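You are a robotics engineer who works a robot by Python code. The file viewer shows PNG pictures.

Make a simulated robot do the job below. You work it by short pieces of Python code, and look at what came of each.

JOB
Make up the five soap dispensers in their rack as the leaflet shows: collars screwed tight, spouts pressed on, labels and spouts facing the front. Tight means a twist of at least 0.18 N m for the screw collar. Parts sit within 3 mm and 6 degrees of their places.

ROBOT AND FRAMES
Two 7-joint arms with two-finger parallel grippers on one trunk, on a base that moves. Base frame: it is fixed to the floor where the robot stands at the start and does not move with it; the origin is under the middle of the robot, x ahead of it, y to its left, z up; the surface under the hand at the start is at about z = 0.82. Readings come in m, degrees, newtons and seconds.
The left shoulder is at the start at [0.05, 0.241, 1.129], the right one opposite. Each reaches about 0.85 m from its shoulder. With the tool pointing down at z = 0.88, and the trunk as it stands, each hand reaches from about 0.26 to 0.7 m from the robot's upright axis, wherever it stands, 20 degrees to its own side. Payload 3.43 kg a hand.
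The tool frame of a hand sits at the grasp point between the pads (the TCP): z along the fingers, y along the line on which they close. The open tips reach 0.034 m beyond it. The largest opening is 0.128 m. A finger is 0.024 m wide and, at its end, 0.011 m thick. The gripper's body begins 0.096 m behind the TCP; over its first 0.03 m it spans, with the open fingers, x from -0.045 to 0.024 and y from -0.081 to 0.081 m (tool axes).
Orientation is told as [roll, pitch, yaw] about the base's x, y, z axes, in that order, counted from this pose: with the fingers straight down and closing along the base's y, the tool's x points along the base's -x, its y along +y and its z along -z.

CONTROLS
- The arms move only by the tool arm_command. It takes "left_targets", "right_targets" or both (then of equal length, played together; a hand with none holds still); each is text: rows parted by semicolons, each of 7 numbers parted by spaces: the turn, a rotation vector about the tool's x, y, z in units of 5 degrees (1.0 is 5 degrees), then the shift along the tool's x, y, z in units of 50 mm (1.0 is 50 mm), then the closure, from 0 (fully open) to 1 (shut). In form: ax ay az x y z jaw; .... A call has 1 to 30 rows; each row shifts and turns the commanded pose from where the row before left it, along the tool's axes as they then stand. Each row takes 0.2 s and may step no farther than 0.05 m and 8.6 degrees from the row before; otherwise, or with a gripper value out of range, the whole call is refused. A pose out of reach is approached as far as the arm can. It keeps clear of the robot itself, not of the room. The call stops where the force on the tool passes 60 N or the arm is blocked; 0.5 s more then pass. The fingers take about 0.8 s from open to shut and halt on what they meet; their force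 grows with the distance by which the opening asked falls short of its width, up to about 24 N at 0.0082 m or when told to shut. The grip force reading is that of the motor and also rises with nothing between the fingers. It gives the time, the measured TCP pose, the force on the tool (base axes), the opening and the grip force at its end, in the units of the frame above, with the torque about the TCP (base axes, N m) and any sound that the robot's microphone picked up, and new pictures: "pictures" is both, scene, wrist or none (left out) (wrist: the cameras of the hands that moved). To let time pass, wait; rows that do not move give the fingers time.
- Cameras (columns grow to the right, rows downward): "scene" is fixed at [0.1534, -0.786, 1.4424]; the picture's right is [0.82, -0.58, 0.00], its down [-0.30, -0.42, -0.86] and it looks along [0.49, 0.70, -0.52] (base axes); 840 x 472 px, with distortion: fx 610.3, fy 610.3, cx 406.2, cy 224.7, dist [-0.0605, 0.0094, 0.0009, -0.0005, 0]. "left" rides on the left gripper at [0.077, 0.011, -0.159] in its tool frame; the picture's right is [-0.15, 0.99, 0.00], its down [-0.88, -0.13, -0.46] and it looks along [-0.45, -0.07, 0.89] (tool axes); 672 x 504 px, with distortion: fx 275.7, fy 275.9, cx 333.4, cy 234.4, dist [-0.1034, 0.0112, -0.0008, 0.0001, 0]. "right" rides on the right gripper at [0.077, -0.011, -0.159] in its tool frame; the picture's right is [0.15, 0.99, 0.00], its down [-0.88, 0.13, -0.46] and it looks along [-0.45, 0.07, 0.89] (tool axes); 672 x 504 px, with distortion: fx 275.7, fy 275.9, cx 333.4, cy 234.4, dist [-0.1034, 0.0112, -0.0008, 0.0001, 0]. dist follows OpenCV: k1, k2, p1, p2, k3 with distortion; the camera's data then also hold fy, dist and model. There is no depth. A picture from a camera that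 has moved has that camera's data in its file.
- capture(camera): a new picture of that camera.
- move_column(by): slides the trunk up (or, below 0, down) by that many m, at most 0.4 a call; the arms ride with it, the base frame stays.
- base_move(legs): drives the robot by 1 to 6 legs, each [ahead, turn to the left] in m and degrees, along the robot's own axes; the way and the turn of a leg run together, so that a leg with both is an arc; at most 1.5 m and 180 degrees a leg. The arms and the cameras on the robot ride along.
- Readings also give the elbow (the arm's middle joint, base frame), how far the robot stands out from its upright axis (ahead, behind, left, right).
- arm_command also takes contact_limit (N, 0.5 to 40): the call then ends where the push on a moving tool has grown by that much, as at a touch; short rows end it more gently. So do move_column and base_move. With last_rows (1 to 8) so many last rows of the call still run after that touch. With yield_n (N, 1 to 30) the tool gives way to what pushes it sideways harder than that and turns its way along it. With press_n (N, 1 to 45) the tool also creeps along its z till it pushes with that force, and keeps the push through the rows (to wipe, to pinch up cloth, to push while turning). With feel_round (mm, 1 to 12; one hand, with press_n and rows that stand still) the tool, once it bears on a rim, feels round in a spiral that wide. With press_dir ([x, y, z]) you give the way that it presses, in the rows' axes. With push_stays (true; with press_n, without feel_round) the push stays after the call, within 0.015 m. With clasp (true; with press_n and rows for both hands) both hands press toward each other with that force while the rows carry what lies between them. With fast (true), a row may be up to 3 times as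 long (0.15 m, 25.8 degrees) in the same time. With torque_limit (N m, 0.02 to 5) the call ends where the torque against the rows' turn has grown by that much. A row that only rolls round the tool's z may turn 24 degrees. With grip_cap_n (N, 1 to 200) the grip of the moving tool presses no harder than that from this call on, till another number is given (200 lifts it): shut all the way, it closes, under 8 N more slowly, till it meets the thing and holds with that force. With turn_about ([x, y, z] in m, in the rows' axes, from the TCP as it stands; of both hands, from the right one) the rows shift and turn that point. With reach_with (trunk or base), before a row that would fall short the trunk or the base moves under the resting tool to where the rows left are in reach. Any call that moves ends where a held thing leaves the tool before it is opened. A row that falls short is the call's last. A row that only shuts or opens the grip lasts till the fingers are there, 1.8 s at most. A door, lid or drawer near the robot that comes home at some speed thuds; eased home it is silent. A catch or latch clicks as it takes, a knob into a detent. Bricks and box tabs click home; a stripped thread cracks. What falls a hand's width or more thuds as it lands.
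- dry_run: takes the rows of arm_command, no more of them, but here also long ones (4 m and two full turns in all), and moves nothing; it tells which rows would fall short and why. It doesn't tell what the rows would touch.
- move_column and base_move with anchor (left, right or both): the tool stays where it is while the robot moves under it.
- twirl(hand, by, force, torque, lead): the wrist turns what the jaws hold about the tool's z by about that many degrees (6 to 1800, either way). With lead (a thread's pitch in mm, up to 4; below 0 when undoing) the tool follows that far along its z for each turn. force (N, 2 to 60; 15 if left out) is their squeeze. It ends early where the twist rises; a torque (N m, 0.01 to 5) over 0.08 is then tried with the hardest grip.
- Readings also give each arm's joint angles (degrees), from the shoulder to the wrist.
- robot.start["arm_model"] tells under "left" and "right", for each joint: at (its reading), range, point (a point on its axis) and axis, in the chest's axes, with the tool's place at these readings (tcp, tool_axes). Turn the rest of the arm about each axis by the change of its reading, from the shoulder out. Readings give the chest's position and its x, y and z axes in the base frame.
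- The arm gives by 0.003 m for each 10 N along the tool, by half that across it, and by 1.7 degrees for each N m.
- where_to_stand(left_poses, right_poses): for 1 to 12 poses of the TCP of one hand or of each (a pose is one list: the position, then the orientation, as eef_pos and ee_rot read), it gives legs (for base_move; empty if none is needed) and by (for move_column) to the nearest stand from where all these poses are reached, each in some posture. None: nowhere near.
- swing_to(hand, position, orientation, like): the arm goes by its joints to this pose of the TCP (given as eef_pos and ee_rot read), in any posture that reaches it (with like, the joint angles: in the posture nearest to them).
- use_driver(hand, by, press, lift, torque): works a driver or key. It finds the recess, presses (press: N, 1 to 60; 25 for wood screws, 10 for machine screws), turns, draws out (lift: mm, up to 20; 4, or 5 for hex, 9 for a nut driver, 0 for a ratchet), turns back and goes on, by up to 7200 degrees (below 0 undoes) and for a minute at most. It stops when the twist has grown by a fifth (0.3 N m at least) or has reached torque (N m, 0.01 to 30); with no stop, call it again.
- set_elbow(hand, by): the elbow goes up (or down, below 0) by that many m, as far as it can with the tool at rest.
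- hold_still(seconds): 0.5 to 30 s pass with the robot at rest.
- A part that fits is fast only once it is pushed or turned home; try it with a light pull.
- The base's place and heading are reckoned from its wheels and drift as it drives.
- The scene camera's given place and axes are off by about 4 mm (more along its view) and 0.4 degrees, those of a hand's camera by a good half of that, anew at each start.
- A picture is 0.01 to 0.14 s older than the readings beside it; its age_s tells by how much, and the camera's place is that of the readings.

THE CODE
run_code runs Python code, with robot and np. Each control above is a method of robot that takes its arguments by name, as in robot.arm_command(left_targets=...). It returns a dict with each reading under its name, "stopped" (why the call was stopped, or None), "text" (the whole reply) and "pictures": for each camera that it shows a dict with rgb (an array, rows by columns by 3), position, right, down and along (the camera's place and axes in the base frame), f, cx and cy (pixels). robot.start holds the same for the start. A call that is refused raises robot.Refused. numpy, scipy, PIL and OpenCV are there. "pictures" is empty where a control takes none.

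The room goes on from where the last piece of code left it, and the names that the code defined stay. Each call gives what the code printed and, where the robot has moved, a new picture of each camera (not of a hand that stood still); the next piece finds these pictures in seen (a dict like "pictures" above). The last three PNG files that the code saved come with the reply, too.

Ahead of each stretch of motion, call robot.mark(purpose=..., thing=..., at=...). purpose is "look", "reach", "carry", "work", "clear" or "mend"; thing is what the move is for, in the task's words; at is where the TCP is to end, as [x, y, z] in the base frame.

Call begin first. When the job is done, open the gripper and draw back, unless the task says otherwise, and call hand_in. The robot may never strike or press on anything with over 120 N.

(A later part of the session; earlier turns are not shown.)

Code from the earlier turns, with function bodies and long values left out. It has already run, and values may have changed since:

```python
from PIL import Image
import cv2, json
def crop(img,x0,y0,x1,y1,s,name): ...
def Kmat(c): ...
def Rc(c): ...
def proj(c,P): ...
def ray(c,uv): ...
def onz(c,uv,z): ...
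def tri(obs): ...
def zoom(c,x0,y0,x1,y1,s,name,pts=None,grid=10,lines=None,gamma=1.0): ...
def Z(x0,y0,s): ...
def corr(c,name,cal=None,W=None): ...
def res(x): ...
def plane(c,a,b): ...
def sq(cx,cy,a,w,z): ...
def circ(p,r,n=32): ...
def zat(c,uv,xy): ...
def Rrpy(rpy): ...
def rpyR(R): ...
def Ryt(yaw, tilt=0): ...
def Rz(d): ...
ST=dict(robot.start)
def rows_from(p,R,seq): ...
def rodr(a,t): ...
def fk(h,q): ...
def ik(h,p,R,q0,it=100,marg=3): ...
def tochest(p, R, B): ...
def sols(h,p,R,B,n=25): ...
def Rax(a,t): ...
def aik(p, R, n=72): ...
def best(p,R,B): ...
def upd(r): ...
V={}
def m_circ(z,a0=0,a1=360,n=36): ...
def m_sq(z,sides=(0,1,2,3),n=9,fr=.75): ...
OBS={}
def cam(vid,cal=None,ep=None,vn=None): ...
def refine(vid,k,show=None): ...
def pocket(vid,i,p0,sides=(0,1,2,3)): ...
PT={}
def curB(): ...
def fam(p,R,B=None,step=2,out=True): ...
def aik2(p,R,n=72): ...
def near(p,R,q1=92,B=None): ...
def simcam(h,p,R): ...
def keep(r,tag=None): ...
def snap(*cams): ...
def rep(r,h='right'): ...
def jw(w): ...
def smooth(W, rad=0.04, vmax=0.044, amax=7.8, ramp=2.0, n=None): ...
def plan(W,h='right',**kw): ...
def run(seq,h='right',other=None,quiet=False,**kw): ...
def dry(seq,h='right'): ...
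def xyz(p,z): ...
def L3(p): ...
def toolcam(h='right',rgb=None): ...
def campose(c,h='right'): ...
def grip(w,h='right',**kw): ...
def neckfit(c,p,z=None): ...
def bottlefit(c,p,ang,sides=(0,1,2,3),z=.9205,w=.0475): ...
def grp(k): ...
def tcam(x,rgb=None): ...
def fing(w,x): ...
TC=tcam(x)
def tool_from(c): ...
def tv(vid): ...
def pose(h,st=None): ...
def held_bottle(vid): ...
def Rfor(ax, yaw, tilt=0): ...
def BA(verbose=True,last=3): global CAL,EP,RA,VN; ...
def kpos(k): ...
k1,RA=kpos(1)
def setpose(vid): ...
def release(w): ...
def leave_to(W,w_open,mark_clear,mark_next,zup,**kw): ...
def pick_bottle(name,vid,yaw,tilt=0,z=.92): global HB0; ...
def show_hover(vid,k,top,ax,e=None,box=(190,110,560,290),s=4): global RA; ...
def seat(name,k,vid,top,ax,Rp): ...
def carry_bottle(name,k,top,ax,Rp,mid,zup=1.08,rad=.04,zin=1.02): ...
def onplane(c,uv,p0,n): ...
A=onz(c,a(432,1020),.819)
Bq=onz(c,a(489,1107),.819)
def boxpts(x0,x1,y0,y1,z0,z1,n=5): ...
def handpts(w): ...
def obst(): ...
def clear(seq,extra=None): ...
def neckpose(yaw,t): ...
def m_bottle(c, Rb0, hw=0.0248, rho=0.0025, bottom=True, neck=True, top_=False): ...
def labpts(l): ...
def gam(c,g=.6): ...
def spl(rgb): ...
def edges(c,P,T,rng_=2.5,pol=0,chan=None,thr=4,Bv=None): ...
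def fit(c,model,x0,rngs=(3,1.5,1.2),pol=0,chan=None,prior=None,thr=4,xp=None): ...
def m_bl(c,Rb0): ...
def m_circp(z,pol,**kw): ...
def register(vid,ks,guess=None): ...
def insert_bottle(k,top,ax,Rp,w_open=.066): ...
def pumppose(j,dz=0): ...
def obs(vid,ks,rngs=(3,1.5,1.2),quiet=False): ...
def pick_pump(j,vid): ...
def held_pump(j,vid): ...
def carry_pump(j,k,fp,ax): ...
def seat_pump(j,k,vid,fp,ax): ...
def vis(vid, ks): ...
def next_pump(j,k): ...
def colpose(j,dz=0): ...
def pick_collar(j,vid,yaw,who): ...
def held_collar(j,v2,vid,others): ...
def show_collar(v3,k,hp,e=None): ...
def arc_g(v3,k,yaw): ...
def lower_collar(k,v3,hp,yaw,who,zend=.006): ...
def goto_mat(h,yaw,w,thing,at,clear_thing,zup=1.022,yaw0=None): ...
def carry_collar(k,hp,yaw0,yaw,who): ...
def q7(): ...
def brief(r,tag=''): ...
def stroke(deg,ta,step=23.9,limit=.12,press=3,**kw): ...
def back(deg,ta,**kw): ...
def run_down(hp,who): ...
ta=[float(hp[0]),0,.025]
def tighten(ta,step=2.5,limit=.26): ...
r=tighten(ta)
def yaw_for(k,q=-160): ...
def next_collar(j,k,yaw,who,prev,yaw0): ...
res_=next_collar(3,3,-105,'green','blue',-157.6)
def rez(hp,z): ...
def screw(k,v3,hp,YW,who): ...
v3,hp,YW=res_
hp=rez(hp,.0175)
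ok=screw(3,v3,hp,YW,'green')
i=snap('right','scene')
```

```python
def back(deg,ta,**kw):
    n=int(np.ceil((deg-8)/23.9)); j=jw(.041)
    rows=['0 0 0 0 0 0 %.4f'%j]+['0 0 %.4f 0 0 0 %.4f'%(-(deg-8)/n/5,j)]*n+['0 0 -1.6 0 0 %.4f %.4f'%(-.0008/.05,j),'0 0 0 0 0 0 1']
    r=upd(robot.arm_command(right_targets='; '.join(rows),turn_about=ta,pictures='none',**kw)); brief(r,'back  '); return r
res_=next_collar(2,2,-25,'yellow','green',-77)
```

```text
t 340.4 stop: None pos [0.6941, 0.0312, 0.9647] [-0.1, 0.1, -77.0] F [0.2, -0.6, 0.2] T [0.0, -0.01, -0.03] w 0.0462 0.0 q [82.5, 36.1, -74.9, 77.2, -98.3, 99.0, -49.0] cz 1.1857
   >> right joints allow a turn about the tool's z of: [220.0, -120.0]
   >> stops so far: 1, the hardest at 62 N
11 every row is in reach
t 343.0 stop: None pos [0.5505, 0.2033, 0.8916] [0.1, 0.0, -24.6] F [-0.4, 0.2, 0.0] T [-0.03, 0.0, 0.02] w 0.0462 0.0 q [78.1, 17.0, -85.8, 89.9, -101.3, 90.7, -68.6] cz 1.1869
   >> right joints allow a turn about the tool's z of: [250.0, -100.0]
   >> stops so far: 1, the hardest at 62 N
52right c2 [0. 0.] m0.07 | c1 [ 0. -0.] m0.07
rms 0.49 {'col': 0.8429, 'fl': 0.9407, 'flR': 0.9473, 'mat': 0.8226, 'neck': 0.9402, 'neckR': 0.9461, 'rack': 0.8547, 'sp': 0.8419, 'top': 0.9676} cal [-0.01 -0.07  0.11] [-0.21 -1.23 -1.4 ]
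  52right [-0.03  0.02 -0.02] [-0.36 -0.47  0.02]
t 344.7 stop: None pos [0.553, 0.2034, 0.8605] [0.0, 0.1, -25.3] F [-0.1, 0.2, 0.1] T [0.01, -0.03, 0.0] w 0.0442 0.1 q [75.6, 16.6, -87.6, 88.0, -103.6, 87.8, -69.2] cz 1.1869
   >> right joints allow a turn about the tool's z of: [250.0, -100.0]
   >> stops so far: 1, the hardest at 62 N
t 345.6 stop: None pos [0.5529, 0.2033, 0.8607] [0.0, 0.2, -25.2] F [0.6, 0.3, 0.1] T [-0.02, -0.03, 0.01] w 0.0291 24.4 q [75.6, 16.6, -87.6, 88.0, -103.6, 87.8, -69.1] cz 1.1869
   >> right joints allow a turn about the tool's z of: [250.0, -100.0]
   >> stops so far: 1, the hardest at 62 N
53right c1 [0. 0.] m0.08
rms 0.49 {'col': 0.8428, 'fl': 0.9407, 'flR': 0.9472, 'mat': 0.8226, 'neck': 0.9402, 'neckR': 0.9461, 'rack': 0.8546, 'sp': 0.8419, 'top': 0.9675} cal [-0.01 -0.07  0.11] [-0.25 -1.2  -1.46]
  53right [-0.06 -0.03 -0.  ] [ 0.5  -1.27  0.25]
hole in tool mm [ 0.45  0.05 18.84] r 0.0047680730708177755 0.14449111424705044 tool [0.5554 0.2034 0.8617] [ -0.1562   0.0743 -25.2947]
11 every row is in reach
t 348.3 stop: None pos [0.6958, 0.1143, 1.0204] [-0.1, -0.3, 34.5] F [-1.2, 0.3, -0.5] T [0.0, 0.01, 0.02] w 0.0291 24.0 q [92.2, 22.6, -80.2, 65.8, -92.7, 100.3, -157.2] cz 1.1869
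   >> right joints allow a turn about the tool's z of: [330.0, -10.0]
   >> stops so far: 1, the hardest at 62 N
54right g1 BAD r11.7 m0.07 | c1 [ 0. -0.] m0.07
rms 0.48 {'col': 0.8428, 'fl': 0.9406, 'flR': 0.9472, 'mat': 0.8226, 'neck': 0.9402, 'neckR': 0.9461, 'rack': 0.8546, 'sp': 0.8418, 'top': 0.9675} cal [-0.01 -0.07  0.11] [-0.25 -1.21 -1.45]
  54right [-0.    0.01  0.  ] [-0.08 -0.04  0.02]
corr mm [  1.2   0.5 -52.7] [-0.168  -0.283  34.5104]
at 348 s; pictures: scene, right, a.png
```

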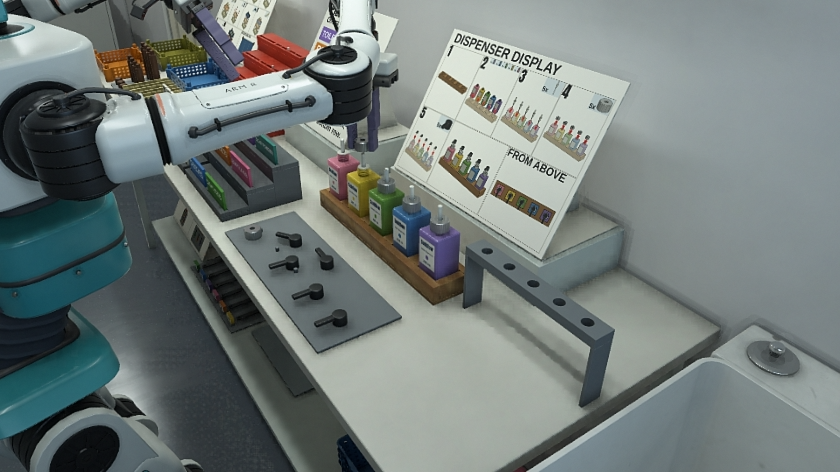

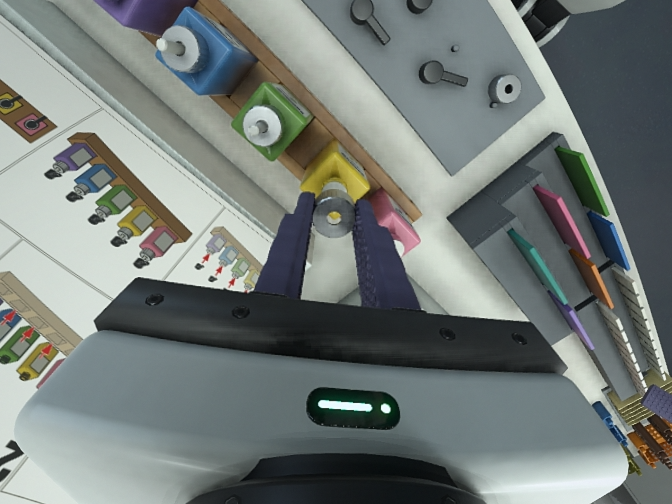

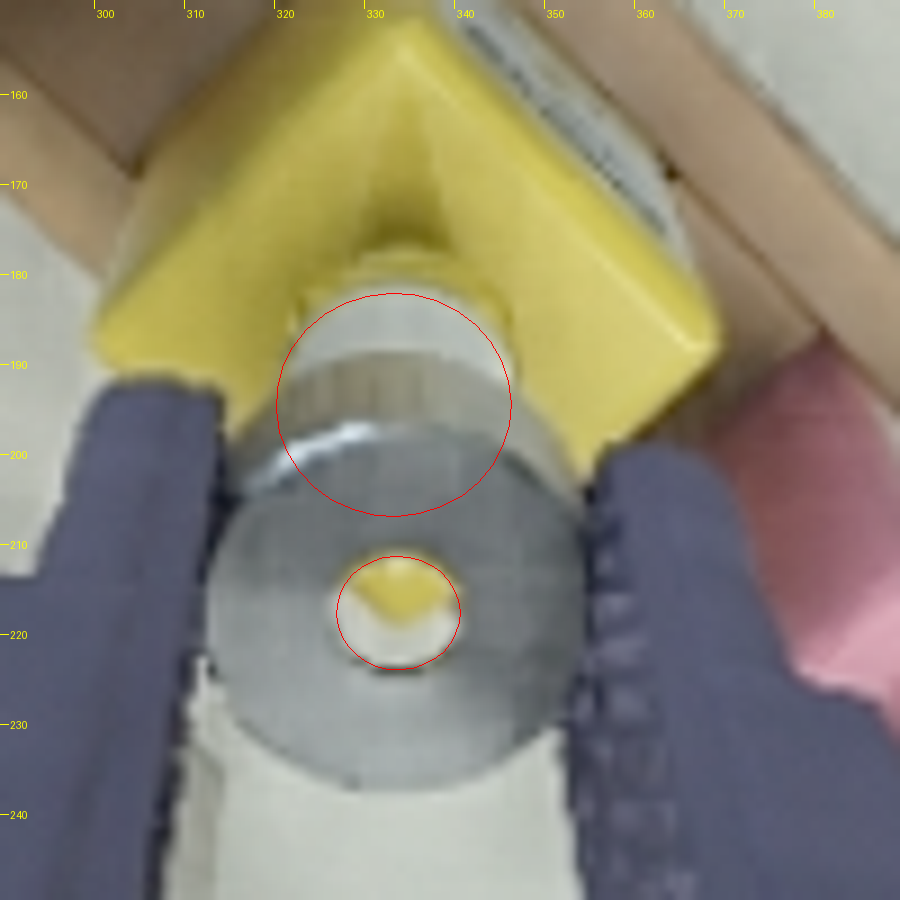

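```python
def lower_collar(k,v3,hp,yaw,who,zend=.006):
    p,R=setpose(v3); G=arc_g(v3,k,yaw); N=G+xyz(PT['n%d'%k]-PT['g%d'%k],0); Rp=Ryt(yaw); h0=(p+R@hp)[2]-G[2]
    zs=list(np.linspace(h0-.004,.032,5))+[.030,.028,.026,.023,.020]+list(np.arange(.0185,zend-.0001,-.0015))
    seq=[(G+(N-G)*np.clip((.026-z)/.006,0,1)*.7+[0,0,z]-Rp@hp,Rp,1.) for z in zs]
    robot.mark(purpose='carry',thing='collar onto the %s bottle'%who,at=L3(G+[0,0,.012]-Rp@hp))
    r=run(seq,contact_limit=4,quiet=True); brief(r,'lower '); p,R=pose('right'); d=p+R@hp-G; print('collar top over flange mm',(d*1000).round(1)); return d[2]
v3,hp,YW=res_; hp=rez(hp,.0183); print(hp)
ok=screw(2,v3,hp,YW,'yellow'); print(ok)
i=snap('right','scene'); zoom(cam('%dright'%i),290,160,390,260,8,'a.png',gamma=.7)
```

```text
[0.0007 0.     0.0183]
flange arc d mm [-0.73 -0.08] 0.11038046125523863 22
lower  t 352.1 q7 -156.9 pos [0.6974, 0.1144, 0.9787] [-0.1, -0.3, 34.4] F [0.3, 0.3, 3.4] T [-0.03, 0.04, 0.01] w 0.0291 23.9 | 
collar top over flange mm [ 0.3 -0.4 12. ]
stroke t 355.8 q7 161.4 pos [0.6952, 0.1145, 0.9745] [-0.1, -0.2, 75.3] F [0.2, -0.6, 1.6] T [-0.01, 0.02, 0.03] w 0.0291 24.0 | 
   total 318 sank 3.2
back   t 360.1 q7 -161.3 pos [0.6973, 0.115, 0.9744] [0.3, -0.3, 38.8] F [0.7, -0.4, 0.4] T [-0.01, 0.0, 0.0] w 0.0296 24.1 | 
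stroke t 363.9 q7 161.8 pos [0.6968, 0.1166, 0.9712] [-0.2, -0.1, 75.2] F [1.0, 1.4, 3.0] T [0.04, -0.07, 0.02] w 0.0297 23.1 | 
   total 641 sank 5.8
back   t 368.4 q7 -161.7 pos [0.6984, 0.1153, 0.9697] [0.3, -0.3, 39.1] F [-0.4, 0.7, 1.0] T [0.04, 0.02, -0.01] w 0.0311 23.6 | 
stroke t 372.2 q7 161.5 pos [0.6967, 0.1165, 0.9679] [0.0, -0.1, 75.6] F [0.8, -1.1, 2.8] T [0.0, 0.01, -0.01] w 0.0311 23.6 | 
   total 965 sank 9.6
back   t 377.1 q7 -140.0 pos [0.6981, 0.1143, 0.9678] [0.2, 0.1, 17.2] F [-0.1, 0.6, -0.6] T [0.0, 0.01, -0.04] w 0.0294 9.6 | 
stroke t 380.6 q7 -17.3 pos [0.6956, 0.1128, 0.9666] [0.0, 0.1, -105.2] F [0.1, 1.0, 0.9] T [-0.03, -0.03, -0.13] w 0.0294 10.0 | stopped in row 15 (right hand): the torque grew by the amount asked; the commanded pose is
   total 1087.3000000000002 sank 11.41336303046414
tight  t 382.0 q7 -12.3 pos [0.6955, 0.1127, 0.9666] [0.0, 0.1, -110.2] F [-0.4, 0.5, 0.1] T [-0.04, -0.06, 0.0] w 0.0291 23.4 | stopped in row 5 (right hand): the torque grew by the amount asked; the commanded pose is 
   turned 5.0
True
at 382 s; pictures: scene, right, a.png
```

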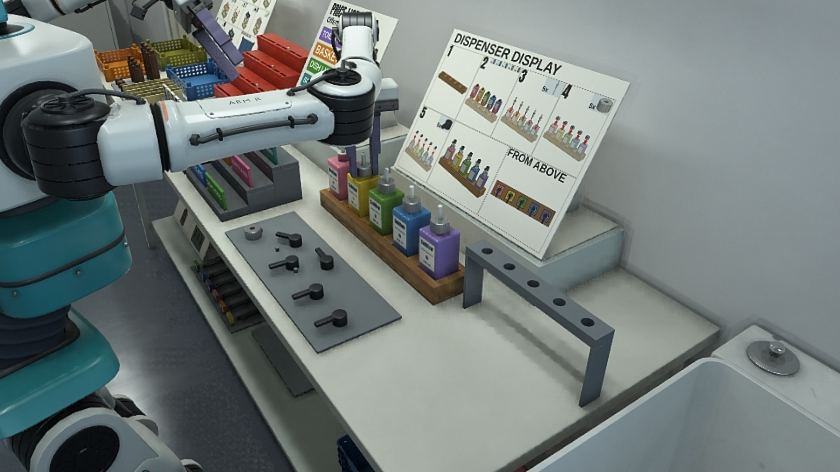

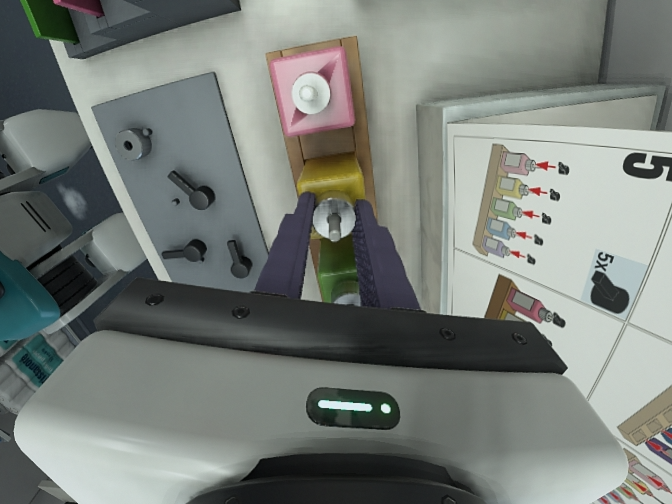

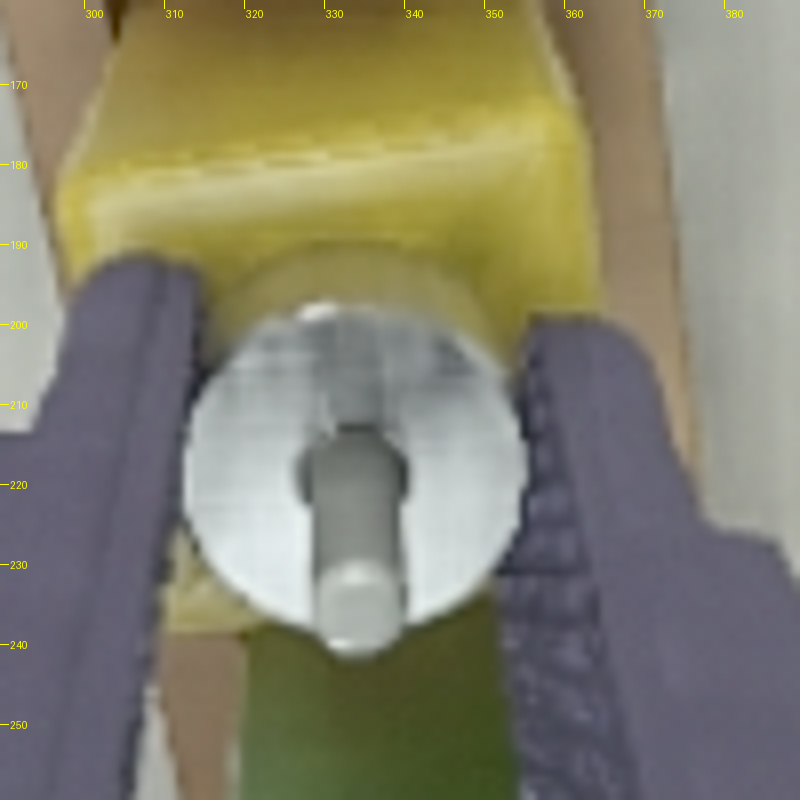

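```python
def probe(ta,deg=2.0,limit=.45):
    a=q7()
    r=upd(robot.arm_command(right_targets='; '.join(['0 0 %.4f 0 0 0 1'%(deg/10)]*2+['0 0 0 0 0 0 1']*3),torque_limit=limit,turn_about=ta,pictures='none')); brief(r,'probe '); print('   turned',q7()-a); return r
ta=[float(hp[0]),0,.025]
r=probe(ta); print(r['text'])
```

```text
probe  t 383.4 q7 -10.8 pos [0.6955, 0.1129, 0.9666] [0.0, 0.1, -111.7] F [0.9, 0.2, 0.3] T [0.01, 0.0, 0.18] w 0.0291 23.0 | 
   turned 1.5
clock: 383.4
left_eef_pos: [0.5748, 0.4358, 1.1075]
left_ee_rot: [-32.0, -24.3, 0.4]
left_wrist_force: [-0.7, -0.1, 0.0]
left_mean force: [0.22, 0.24, -0.05]
left_ft_torque: [-0.03, -0.01, -0.02]
left_grip_width: 0.128
left_gripper_force: 0.1
left_joint angles: [91.7, 54.8, -73.8, 91.3, -67.3, 74.3, -163.6]
left_elbow: [0.2189, 0.6477, 1.2011]
right_eef_pos: [0.6955, 0.1129, 0.9666]
right_ee_rot: [0.0, 0.1, -111.7]
right_wrist_force: [0.9, 0.2, 0.3]
right_mean force: [0.0, -0.02, -0.16]
right_ft_torque: [0.01, 0.0, 0.18]
right_grip_width: 0.0291
right_gripper_force: 23.0
right_joint angles: [86.6, 23.2, -81.0, 67.0, -95.9, 95.8, -10.8]
right_elbow: [0.5174, -0.1256, 1.1739]
right joints allow a turn about the tool's z of: [180.0, -160.0]
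trunk travel left (down, up): [-0.359, 0.042]
robot x, y, heading: [0.1032, 0.1217, 14.4]
stands out: [0.64, 0.28, 0.551, 0.413]
chest position: [0.1034, 0.1227, 1.1869]
chest axes: [[0.9692, 0.2463, 0.0], [-0.2463, 0.9692, 0.0], [0.0, 0.0, 1.0]]
stops so far: 1, the hardest at 62 N
at 383 s; pictures: scene
```

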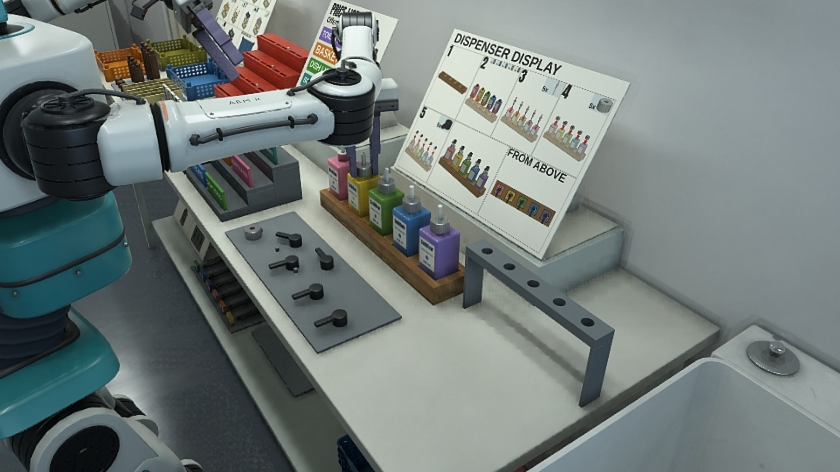

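```python
r=probe(ta,2.0,.25)
```

```text
probe  t 385.3 q7 -9.0 pos [0.6955, 0.1129, 0.9666] [0.0, 0.2, -113.6] F [-0.2, 0.0, -0.8] T [0.0, -0.04, 0.21] w 0.0291 23.0 | 
   turned 1.8000000000000007
at 385 s; pictures: scene
```

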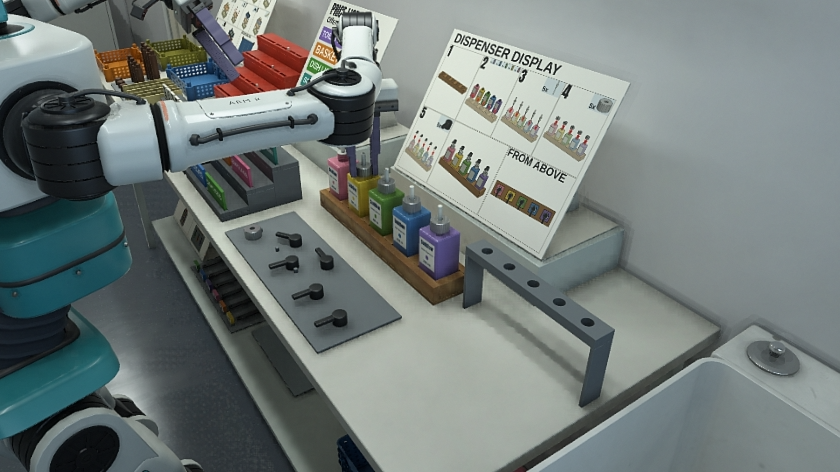

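```python
i2=snap('right','scene'); print(i,i2)
def shift(a,b,box):
    x0,y0,x1,y1=box; A=cv2.cvtColor(a[y0:y1,x0:x1],cv2.COLOR_RGB2GRAY).astype(np.float32); Bq=cv2.cvtColor(b[y0:y1,x0:x1],cv2.COLOR_RGB2GRAY).astype(np.float32)
    W=np.eye(2,3,dtype=np.float32); cc,W=cv2.findTransformECC(A,Bq,W,cv2.MOTION_TRANSLATION,(3,100,1e-6),None,3); return W[:,2].round(2),round(cc,3)
sn=V['%dscene'%i2][1]['rgb']
for ref in('22scene','38scene','%dscene'%i):
    print(ref,'right end',shift(V[ref][1]['rgb'],sn,(415,280,462,308)),'left end',shift(V[ref][1]['rgb'],sn,(314,186,330,212)),'stand',shift(V[ref][1]['rgb'],sn,(570,380,610,412)))
A=V['%dright'%i][1]['rgb'][165:250,295:375]; Bq=V['%dright'%i2][1]['rgb'][165:250,295:375]
Image.fromarray(np.hstack([A,Bq])).resize((160*8,85*8),Image.BICUBIC).save('a.png')
```

```text
55 56
22scene right end (array([-0.1 , -0.05], dtype=float32), 0.994) left end (array([0.02, 0.15], dtype=float32), 0.996) stand (array([0.03, 0.01], dtype=float32), 0.988)
Traceback (most recent call last):
  File "code80", line 8, in <module>
    print(ref,'right end',shift(V[ref][1]['rgb'],sn,(415,280,462,308)),'left end',shift(V[ref][1]['rgb'],sn,(314,186,330,212)),'stand',shift(V[ref][1]['rgb'],sn,(570,380,610,412)))
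                                                                                  ~~~~~^^^^^^^^^^^^^^^^^^^^^^^^^^^^^^^^^^^^^^^
  File "code80", line 5, in shift
    W=np.eye(2,3,dtype=np.float32); cc,W=cv2.findTransformECC(A,Bq,W,cv2.MOTION_TRANSLATION,(3,100,1e-6),None,3); return W[:,2].round(2),round(cc,3)
                                         ~~~~~~~~~~~~~~~~~~~~^^^^^^^^^^^^^^^^^^^^^^^^^^^^^^^^^^^^^^^^^^^^^^^^^^^
cv2.error: OpenCV(4.12.0) /io/opencv/modules/video/src/ecc.cpp:589: error: (-7:Iterations do not converge) The algorithm stopped before its convergence. The correlation is going to be minimized. Images may be uncorrelated or non-overlapped in function 'findTransformECC'
at 385 s; pictures: none, as the robot has not moved
```

```python
print(shift(V['55scene'][1]['rgb'],sn,(415,280,462,308)),shift(V['55scene'][1]['rgb'],sn,(314,186,330,212)))
A=V['55right'][1]['rgb'][165:250,295:375]; Bq=V['56right'][1]['rgb'][165:250,295:375]
Image.fromarray(np.hstack([A,Bq])).resize((160*8,85*8),Image.BICUBIC).save('a.png')
for v in('55right','56right'):
    c=cam(v); pp,RR=tool_from(c)
    f=bottlefit(c,pp,RA,sides=(1,),z=.9245,w=.0495); f1=bottlefit(c,PT['n1'],RA,z=.9245,w=.0495); print(v,rpyR(RR),'yellow',f[1:4],'pink',f1[1:4])
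```

```text
(array([-0.01, -0.  ], dtype=float32), 1.0) (array([-0.01, -0.  ], dtype=float32), 1.0)
55right [  -0.1138    0.0969 -110.1675] yellow (np.float64(-2.727757969579135), np.float64(0.0490775276499827), np.float64(0.13850521227126433)) pink (np.float64(-2.132483688519931), np.float64(0.04967896612024054), np.float64(0.1720953669826776))
56right [  -0.1298    0.0888 -113.5697] yellow (np.float64(-1.2983699297051337), np.float64(0.04915180690203547), np.float64(0.21695261382062528)) pink (np.float64(-3.119908158574239), np.float64(0.04769322463060352), np.float64(0.11272121880520347))
at 385 s; pictures: a.png
```

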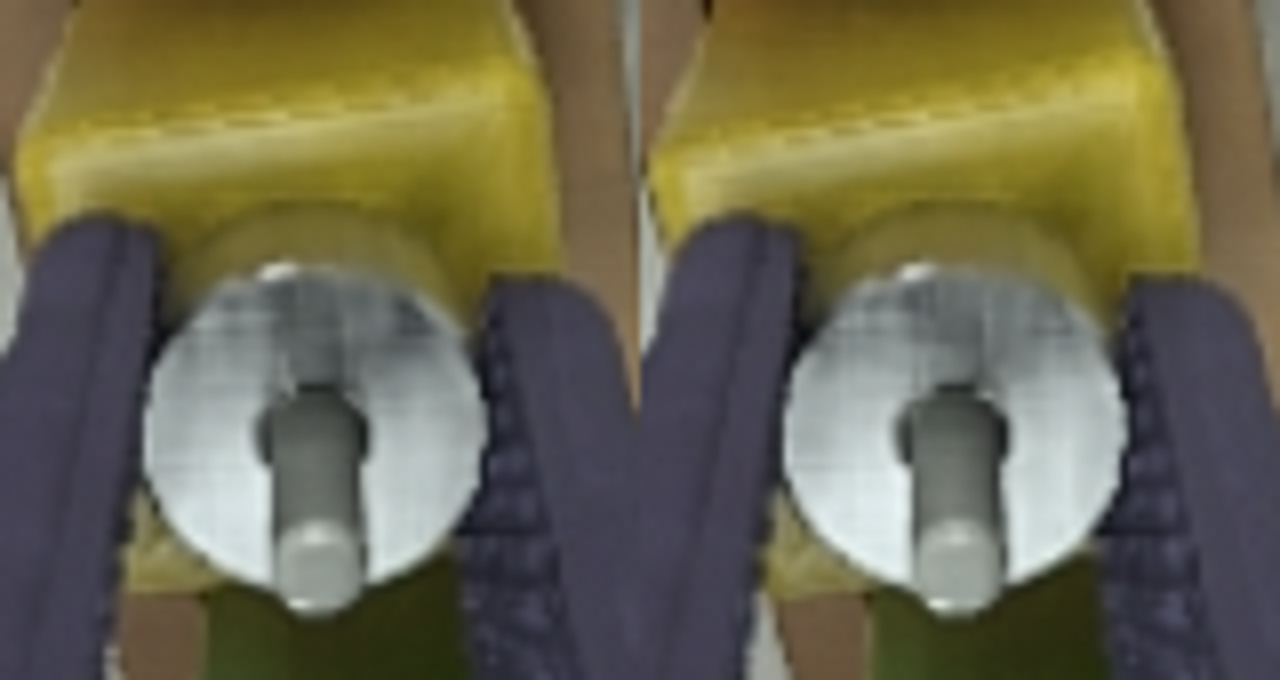

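```python
for k in range(3):
    r=upd(robot.hold_still(seconds=.5)); print(r['clock'],r['right_ft_torque'],q7())
```

```text
385.8 [-0.05, -0.03, 0.23] -8.9
386.3 [0.03, 0.0, 0.2] -8.9
386.8 [0.0, 0.02, 0.19] -8.9
at 387 s; pictures: scene
```

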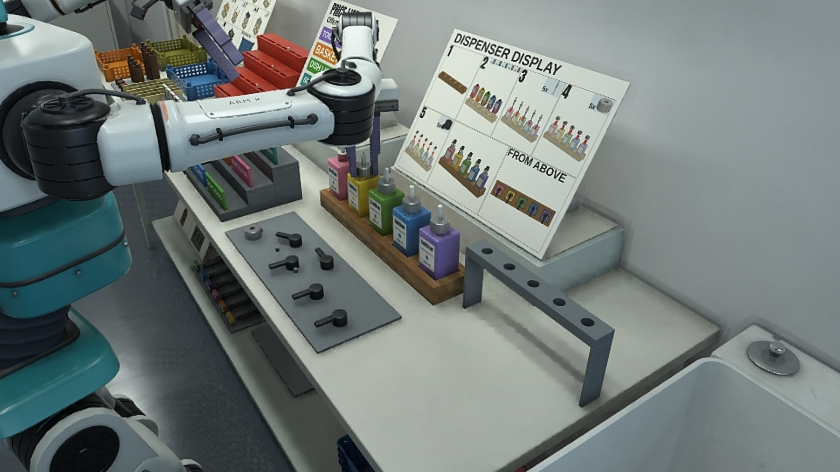

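```python
r=probe(ta,4.0,.2)
r=upd(robot.hold_still(seconds=.5)); print(r['clock'],r['right_ft_torque'],q7())
```

```text
probe  t 387.6 q7 -8.0 pos [0.6954, 0.1128, 0.9666] [0.0, 0.0, -114.5] F [-0.4, -0.9, -0.1] T [-0.02, 0.0, 0.02] w 0.0292 23.7 | stopped in row 2 (right hand): the torque grew by the amount asked; the commanded pose is 
   turned 0.9000000000000004
388.1 [0.0, 0.0, 0.0] -8.0
at 388 s; pictures: scene
```

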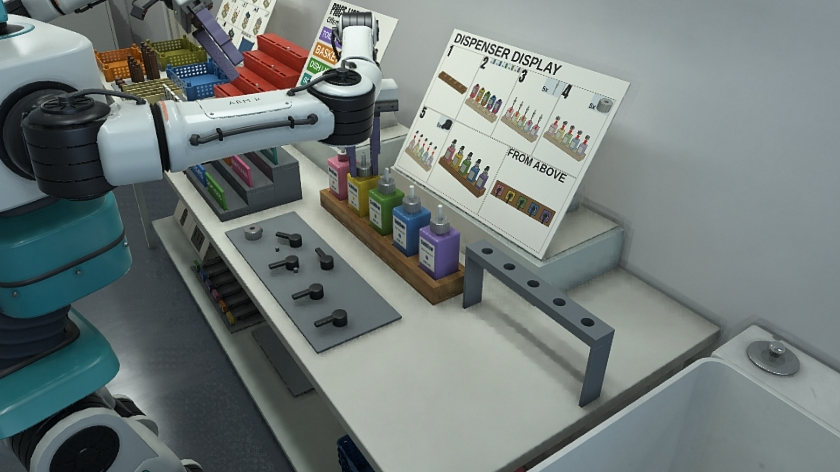

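```python
def nudge(ta,deg):
    r=upd(robot.arm_command(right_targets='0 0 %.4f 0 0 0 1'%(deg/5),turn_about=ta,pictures='none')); t1=r['right_ft_torque'][2]
    print('nudge',deg,'t',r['clock'],'q7',q7(),'yaw',r['right_ee_rot'][2],'Tz',t1,'F',r['right_wrist_force'],'w',r['right_grip_width'],r['stopped'],*[l for l in r['text'].split('\n') if any(w in l.lower() for w in('sound','heard','crack'))]); return t1
for k in range(4):
    t1=nudge(ta,1.0)
    if t1>=.27: break
```

```text
nudge 1.0 t 388.7 q7 -7.3 yaw -115.1 Tz 0.0 F [-0.7, 0.5, 0.3] w 0.0292 None
nudge 1.0 t 389.2 q7 -6.6 yaw -115.9 Tz 0.22 F [0.3, 0.8, 0.8] w 0.0292 None
nudge 1.0 t 389.5 q7 -6.4 yaw -116.0 Tz 0.38 F [1.1, 0.2, -0.3] w 0.0292 None
at 389 s; pictures: scene
```

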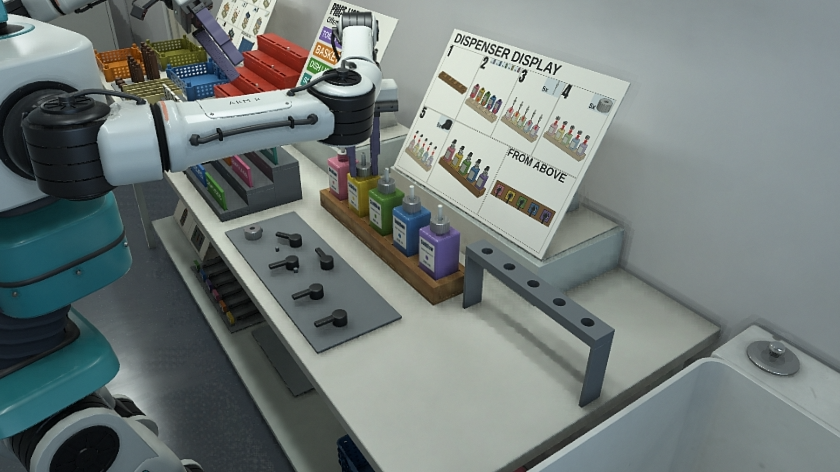

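```python
for k in range(2):
    r=upd(robot.hold_still(seconds=.5)); print(r['clock'],r['right_ft_torque'],q7(),r['text'].split('\n')[-1])
```

```text
390.0 [0.0, 0.02, 0.51] -6.2 stops so far: 1, the hardest at 62 N
390.5 [0.02, -0.03, 0.39] -6.0 stops so far: 1, the hardest at 62 N
at 390 s; pictures: scene
```

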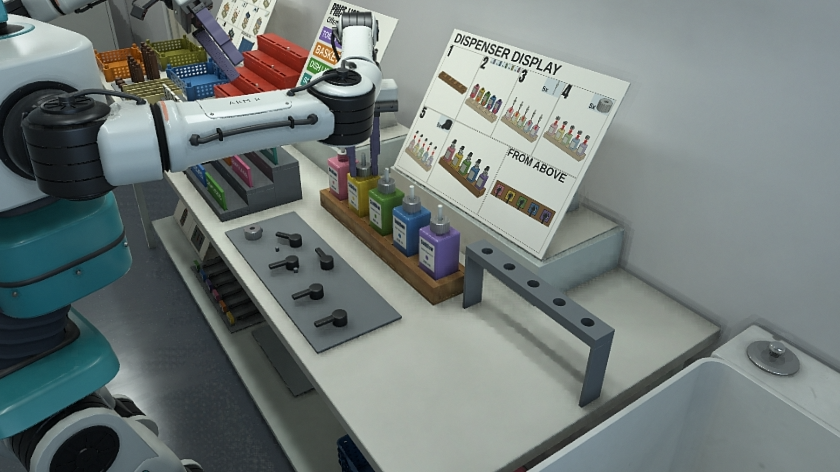

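```python
res_=next_collar(1,1,-25,'pink','yellow',-116)
```

```text
t 391.2 stop: None pos [0.6954, 0.1129, 0.9666] [0.1, 0.2, -117.2] F [0.2, 0.0, -0.1] T [-0.01, 0.01, 0.02] w 0.0464 0.1 q [86.5, 23.2, -80.8, 67.1, -96.0, 95.8, -5.2] cz 1.1869
   >> right joints allow a turn about the tool's z of: [180.0, -160.0]
   >> stops so far: 1, the hardest at 62 N
14 every row is in reach
t 394.4 stop: None pos [0.4907, 0.1986, 0.8921] [-0.1, 0.0, -25.0] F [0.5, 0.1, 0.6] T [0.03, 0.03, 0.03] w 0.0464 0.0 q [78.7, 18.2, -88.5, 102.4, -100.9, 90.4, -56.7] cz 1.1869
   >> right joints allow a turn about the tool's z of: [240.0, -110.0]
   >> stops so far: 1, the hardest at 62 N
57right c1 [0. 0.] m0.07
rms 0.48 {'col': 0.8428, 'fl': 0.9406, 'flR': 0.9472, 'mat': 0.8225, 'neck': 0.9401, 'neckR': 0.946, 'rack': 0.8546, 'sp': 0.8418, 'top': 0.9675} cal [-0.01 -0.06  0.11] [-0.26 -1.23 -1.44]
  57right [-0.03  0.02 -0.01] [-0.37 -0.52 -0.07]
t 396.1 stop: None pos [0.4923, 0.1959, 0.8625] [0.4, -0.1, -25.0] F [-0.4, -0.4, -0.8] T [0.0, 0.04, -0.01] w 0.0443 0.0 q [76.0, 18.7, -90.7, 102.0, -104.3, 87.4, -57.0] cz 1.1869
   >> right joints allow a turn about the tool's z of: [240.0, -110.0]
   >> stops so far: 1, the hardest at 62 N
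t 397.4 stop: None pos [0.4914, 0.1981, 0.8629] [0.7, 0.1, -24.8] F [1.1, 6.7, -0.2] T [0.17, 0.04, 0.14] w 0.0307 23.7 q [76.0, 18.6, -90.6, 101.8, -104.3, 87.1, -57.5] cz 1.1869
   >> right joints allow a turn about the tool's z of: [240.0, -110.0]
   >> stops so far: 1, the hardest at 62 N
hole in tool mm [-0.42  0.04 19.8 ] r 0.004781022064411737 0.08897793558826361 tool [0.4934 0.1976 0.8626] [  0.5031   0.1432 -24.8351]
11 every row is in reach
t 400.1 stop: None pos [0.6981, 0.1943, 1.0208] [-0.4, 0.1, 32.3] F [-0.4, 0.0, 0.3] T [0.0, -0.03, 0.01] w 0.0306 24.0 q [94.2, 6.6, -82.9, 47.9, -92.3, 98.7, -156.7] cz 1.1869
   >> right joints allow a turn about the tool's z of: [330.0, -10.0]
   >> stops so far: 1, the hardest at 62 N
59right 
rms 0.48 {'col': 0.8428, 'fl': 0.9406, 'flR': 0.9472, 'mat': 0.8225, 'neck': 0.9401, 'neckR': 0.946, 'rack': 0.8546, 'sp': 0.8418, 'top': 0.9675} cal [-0.01 -0.06  0.11] [-0.26 -1.23 -1.44]
  57right [-0.03  0.02 -0.01] [-0.37 -0.52 -0.07]
corr mm [  0.9   2.7 -53.8] [-0.5609  0.1935 32.2429]
at 400 s; pictures: scene, right, a.png
```

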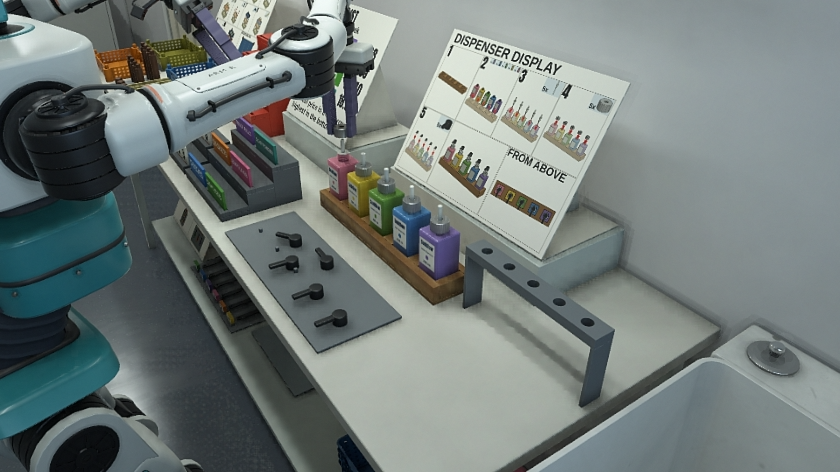

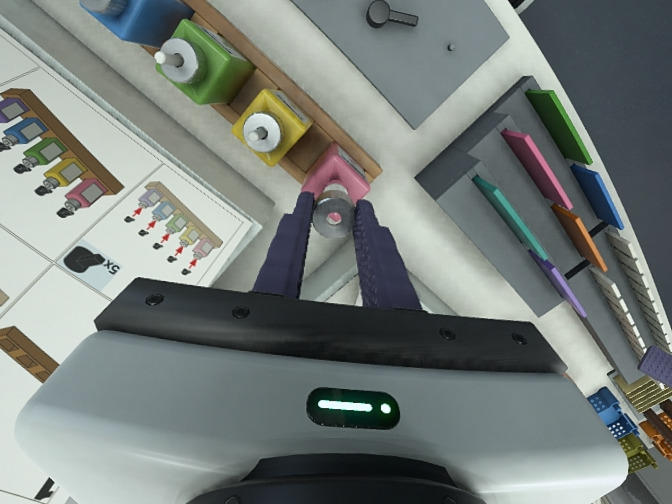

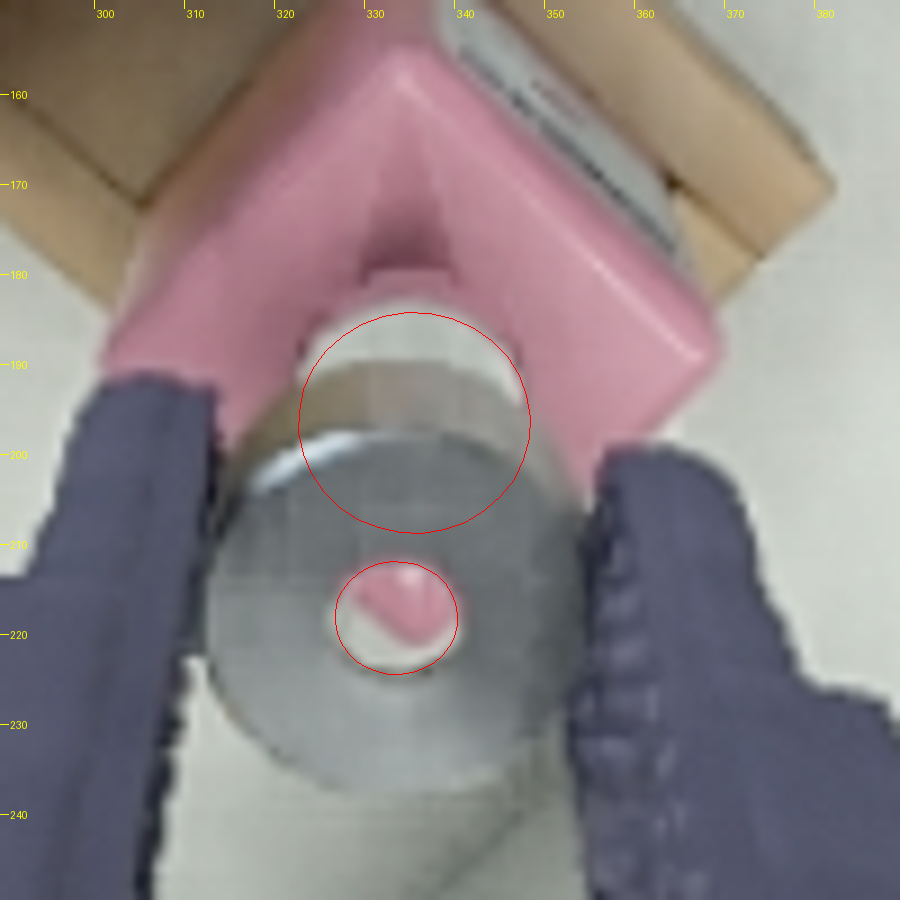

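```python
def arc_g(v3,k,yaw,half=58):
    c=cam(v3); G=PT['g%d'%k]
    x,m,e=fit(c,m_circp(G[2],-1,a0=180+yaw-half,a1=180+yaw+half+4,n=22),[*G[:2],.0115],rngs=(2.5,1.5,1.2),prior=[.002,.002,.00005]); print('flange arc d mm',((x[:2]-G[:2])*1000).round(2),m,len(e))
    return np.array([x[0],x[1],G[2]]) if m<.2 and len(e)>15 else G
v3,hp,YW=res_; hp=rez(hp,.0195); print(hp)
ok=screw(1,v3,hp,YW,'pink'); print(ok)
ta=[float(hp[0]),0,.025]
```

```text
[-0.0003  0.      0.0195]
flange arc d mm [-0.12 -0.99] 0.07161458180231094 22
lower  t 404.3 q7 -156.4 pos [0.6986, 0.1954, 0.9781] [0.4, -0.1, 32.3] F [-0.1, 0.3, 0.3] T [0.02, 0.0, 0.03] w 0.0306 23.6 | stopped in row 18 (right hand): the force on the tool changed by as much as was asked; the
collar top over flange mm [ 0.8  1.6 10.7]
stroke t 408.1 q7 161.9 pos [0.7013, 0.1951, 0.9756] [0.2, -0.4, 73.7] F [1.1, 1.3, 1.6] T [0.07, -0.07, 0.03] w 0.0306 24.2 | 
   total 318 sank 1.7
back   t 412.7 q7 -162.0 pos [0.6989, 0.1951, 0.9748] [0.2, -0.1, 38.1] F [0.4, -0.2, 0.4] T [0.02, -0.01, -0.01] w 0.0312 24.2 | 
stroke t 416.5 q7 162.0 pos [0.6996, 0.1955, 0.9727] [0.0, -0.3, 74.1] F [1.1, 1.1, 2.7] T [0.03, 0.0, -0.02] w 0.0312 23.8 | 
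   total 642 sank 6.8
back   t 421.2 q7 -162.5 pos [0.6993, 0.1947, 0.9727] [0.5, 0.2, 38.4] F [0.1, -0.1, -0.2] T [0.0, 0.0, 0.02] w 0.0311 24.2 | 
stroke t 424.9 q7 162.3 pos [0.6993, 0.1966, 0.9702] [0.1, -0.1, 73.6] F [0.5, 0.4, 3.0] T [-0.03, 0.02, 0.04] w 0.0311 24.2 | 
   total 967 sank 7.1
back   t 429.8 q7 -140.0 pos [0.6993, 0.1967, 0.9702] [0.2, 0.0, 15.9] F [0.5, -0.3, 0.0] T [0.02, 0.0, 0.02] w 0.0316 10.2 | 
stroke t 433.3 q7 -19.4 pos [0.6997, 0.1958, 0.9699] [0.1, 0.3, -104.6] F [0.0, 0.6, -0.6] T [-0.01, -0.01, -0.08] w 0.0309 8.2 | stopped in row 15 (right hand): the torque grew by the amount asked; the commanded pose is
   total 1087.6999999999998 sank 7.3779780478326895
tight  t 436.2 q7 1.2 pos [0.6995, 0.1959, 0.9698] [0.0, 0.3, -125.0] F [-0.5, 0.3, -0.1] T [-0.01, -0.01, 0.01] w 0.0292 19.5 | stopped in row 11 (right hand): the torque grew by the amount asked; the commanded pose is
   turned 20.599999999999998
True
at 436 s; pictures: scene, right
```

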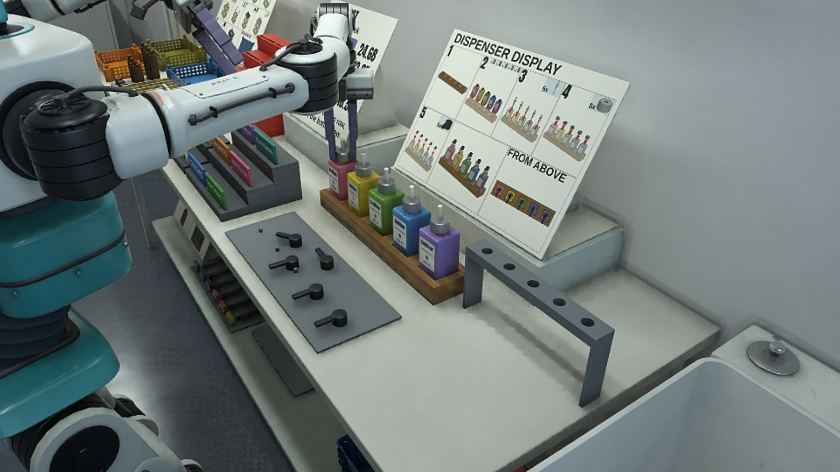

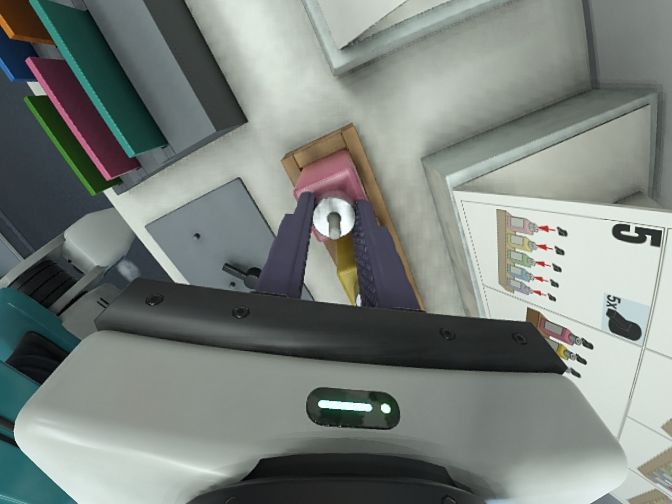

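```python
for k in range(8):
    t1=nudge(ta,1.0 if k<1 else .7)
    if t1>=.26: break
```

```text
nudge 1.0 t 436.7 q7 2.1 yaw -125.9 Tz 0.02 F [0.0, -0.6, -0.9] w 0.0292 None
nudge 0.7 t 437.2 q7 2.6 yaw -126.4 Tz 0.01 F [0.4, -0.1, 0.2] w 0.0292 None
nudge 0.7 t 437.8 q7 3.1 yaw -126.9 Tz 0.17 F [1.0, 0.3, 0.4] w 0.0292 None
nudge 0.7 t 438.3 q7 3.5 yaw -127.2 Tz 0.35 F [1.2, -0.3, 1.1] w 0.0292 None
at 438 s; pictures: scene
```

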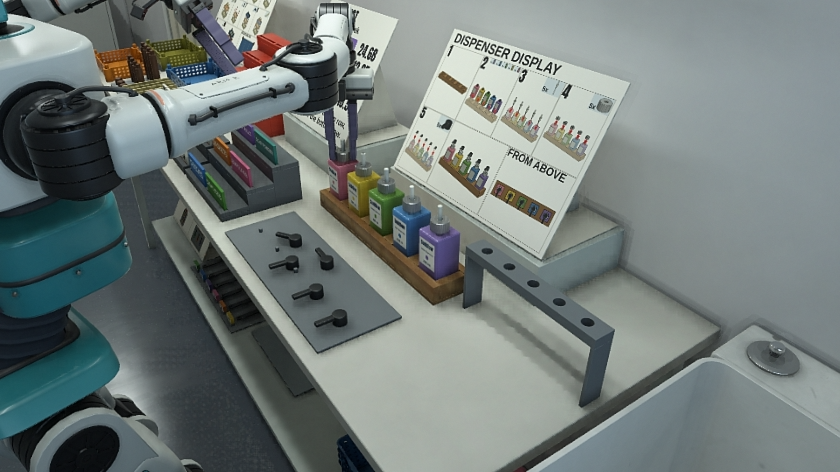

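```python
def m_spout(z,r=.0112,hw=.0040,L=(.017,.040)):
    def f(x):
        a=x[2]; u=np.array([np.cos(a),np.sin(a),0]); v=np.array([-u[1],u[0],0]); o=np.array([x[0],x[1],z])
        t=a+np.radians(np.linspace(35,325,26)); P=list(o+x[3]*np.c_[np.cos(t),np.sin(t),0*t]); T=list(np.c_[-np.sin(t),np.cos(t),0*t])
        for s in np.linspace(*L,8):
            for sg in(-1,1): P.append(o+u*s+sg*v*x[4]); T.append(u)
        return np.array(P),np.array(T)
    return f
c=cam('52right'); zoom(c,130,60,420,260,5,'a.png',pts=proj(c,[PT['s%d'%i] for i in range(1,6)]),grid=20,gamma=.7)
c=cam('48right'); zoom(c,180,0,420,260,5,'b.png',pts=proj(c,[PT['s%d'%i] for i in range(1,6)]),grid=20,gamma=.7)
c=cam('56scene'); zoom(c,235,220,360,335,10,'c.png',pts=proj(c,[PT['s%d'%i] for i in range(1,6)]),gamma=.7)
```

```text
at 438 s; pictures: a.png, b.png, c.png
```

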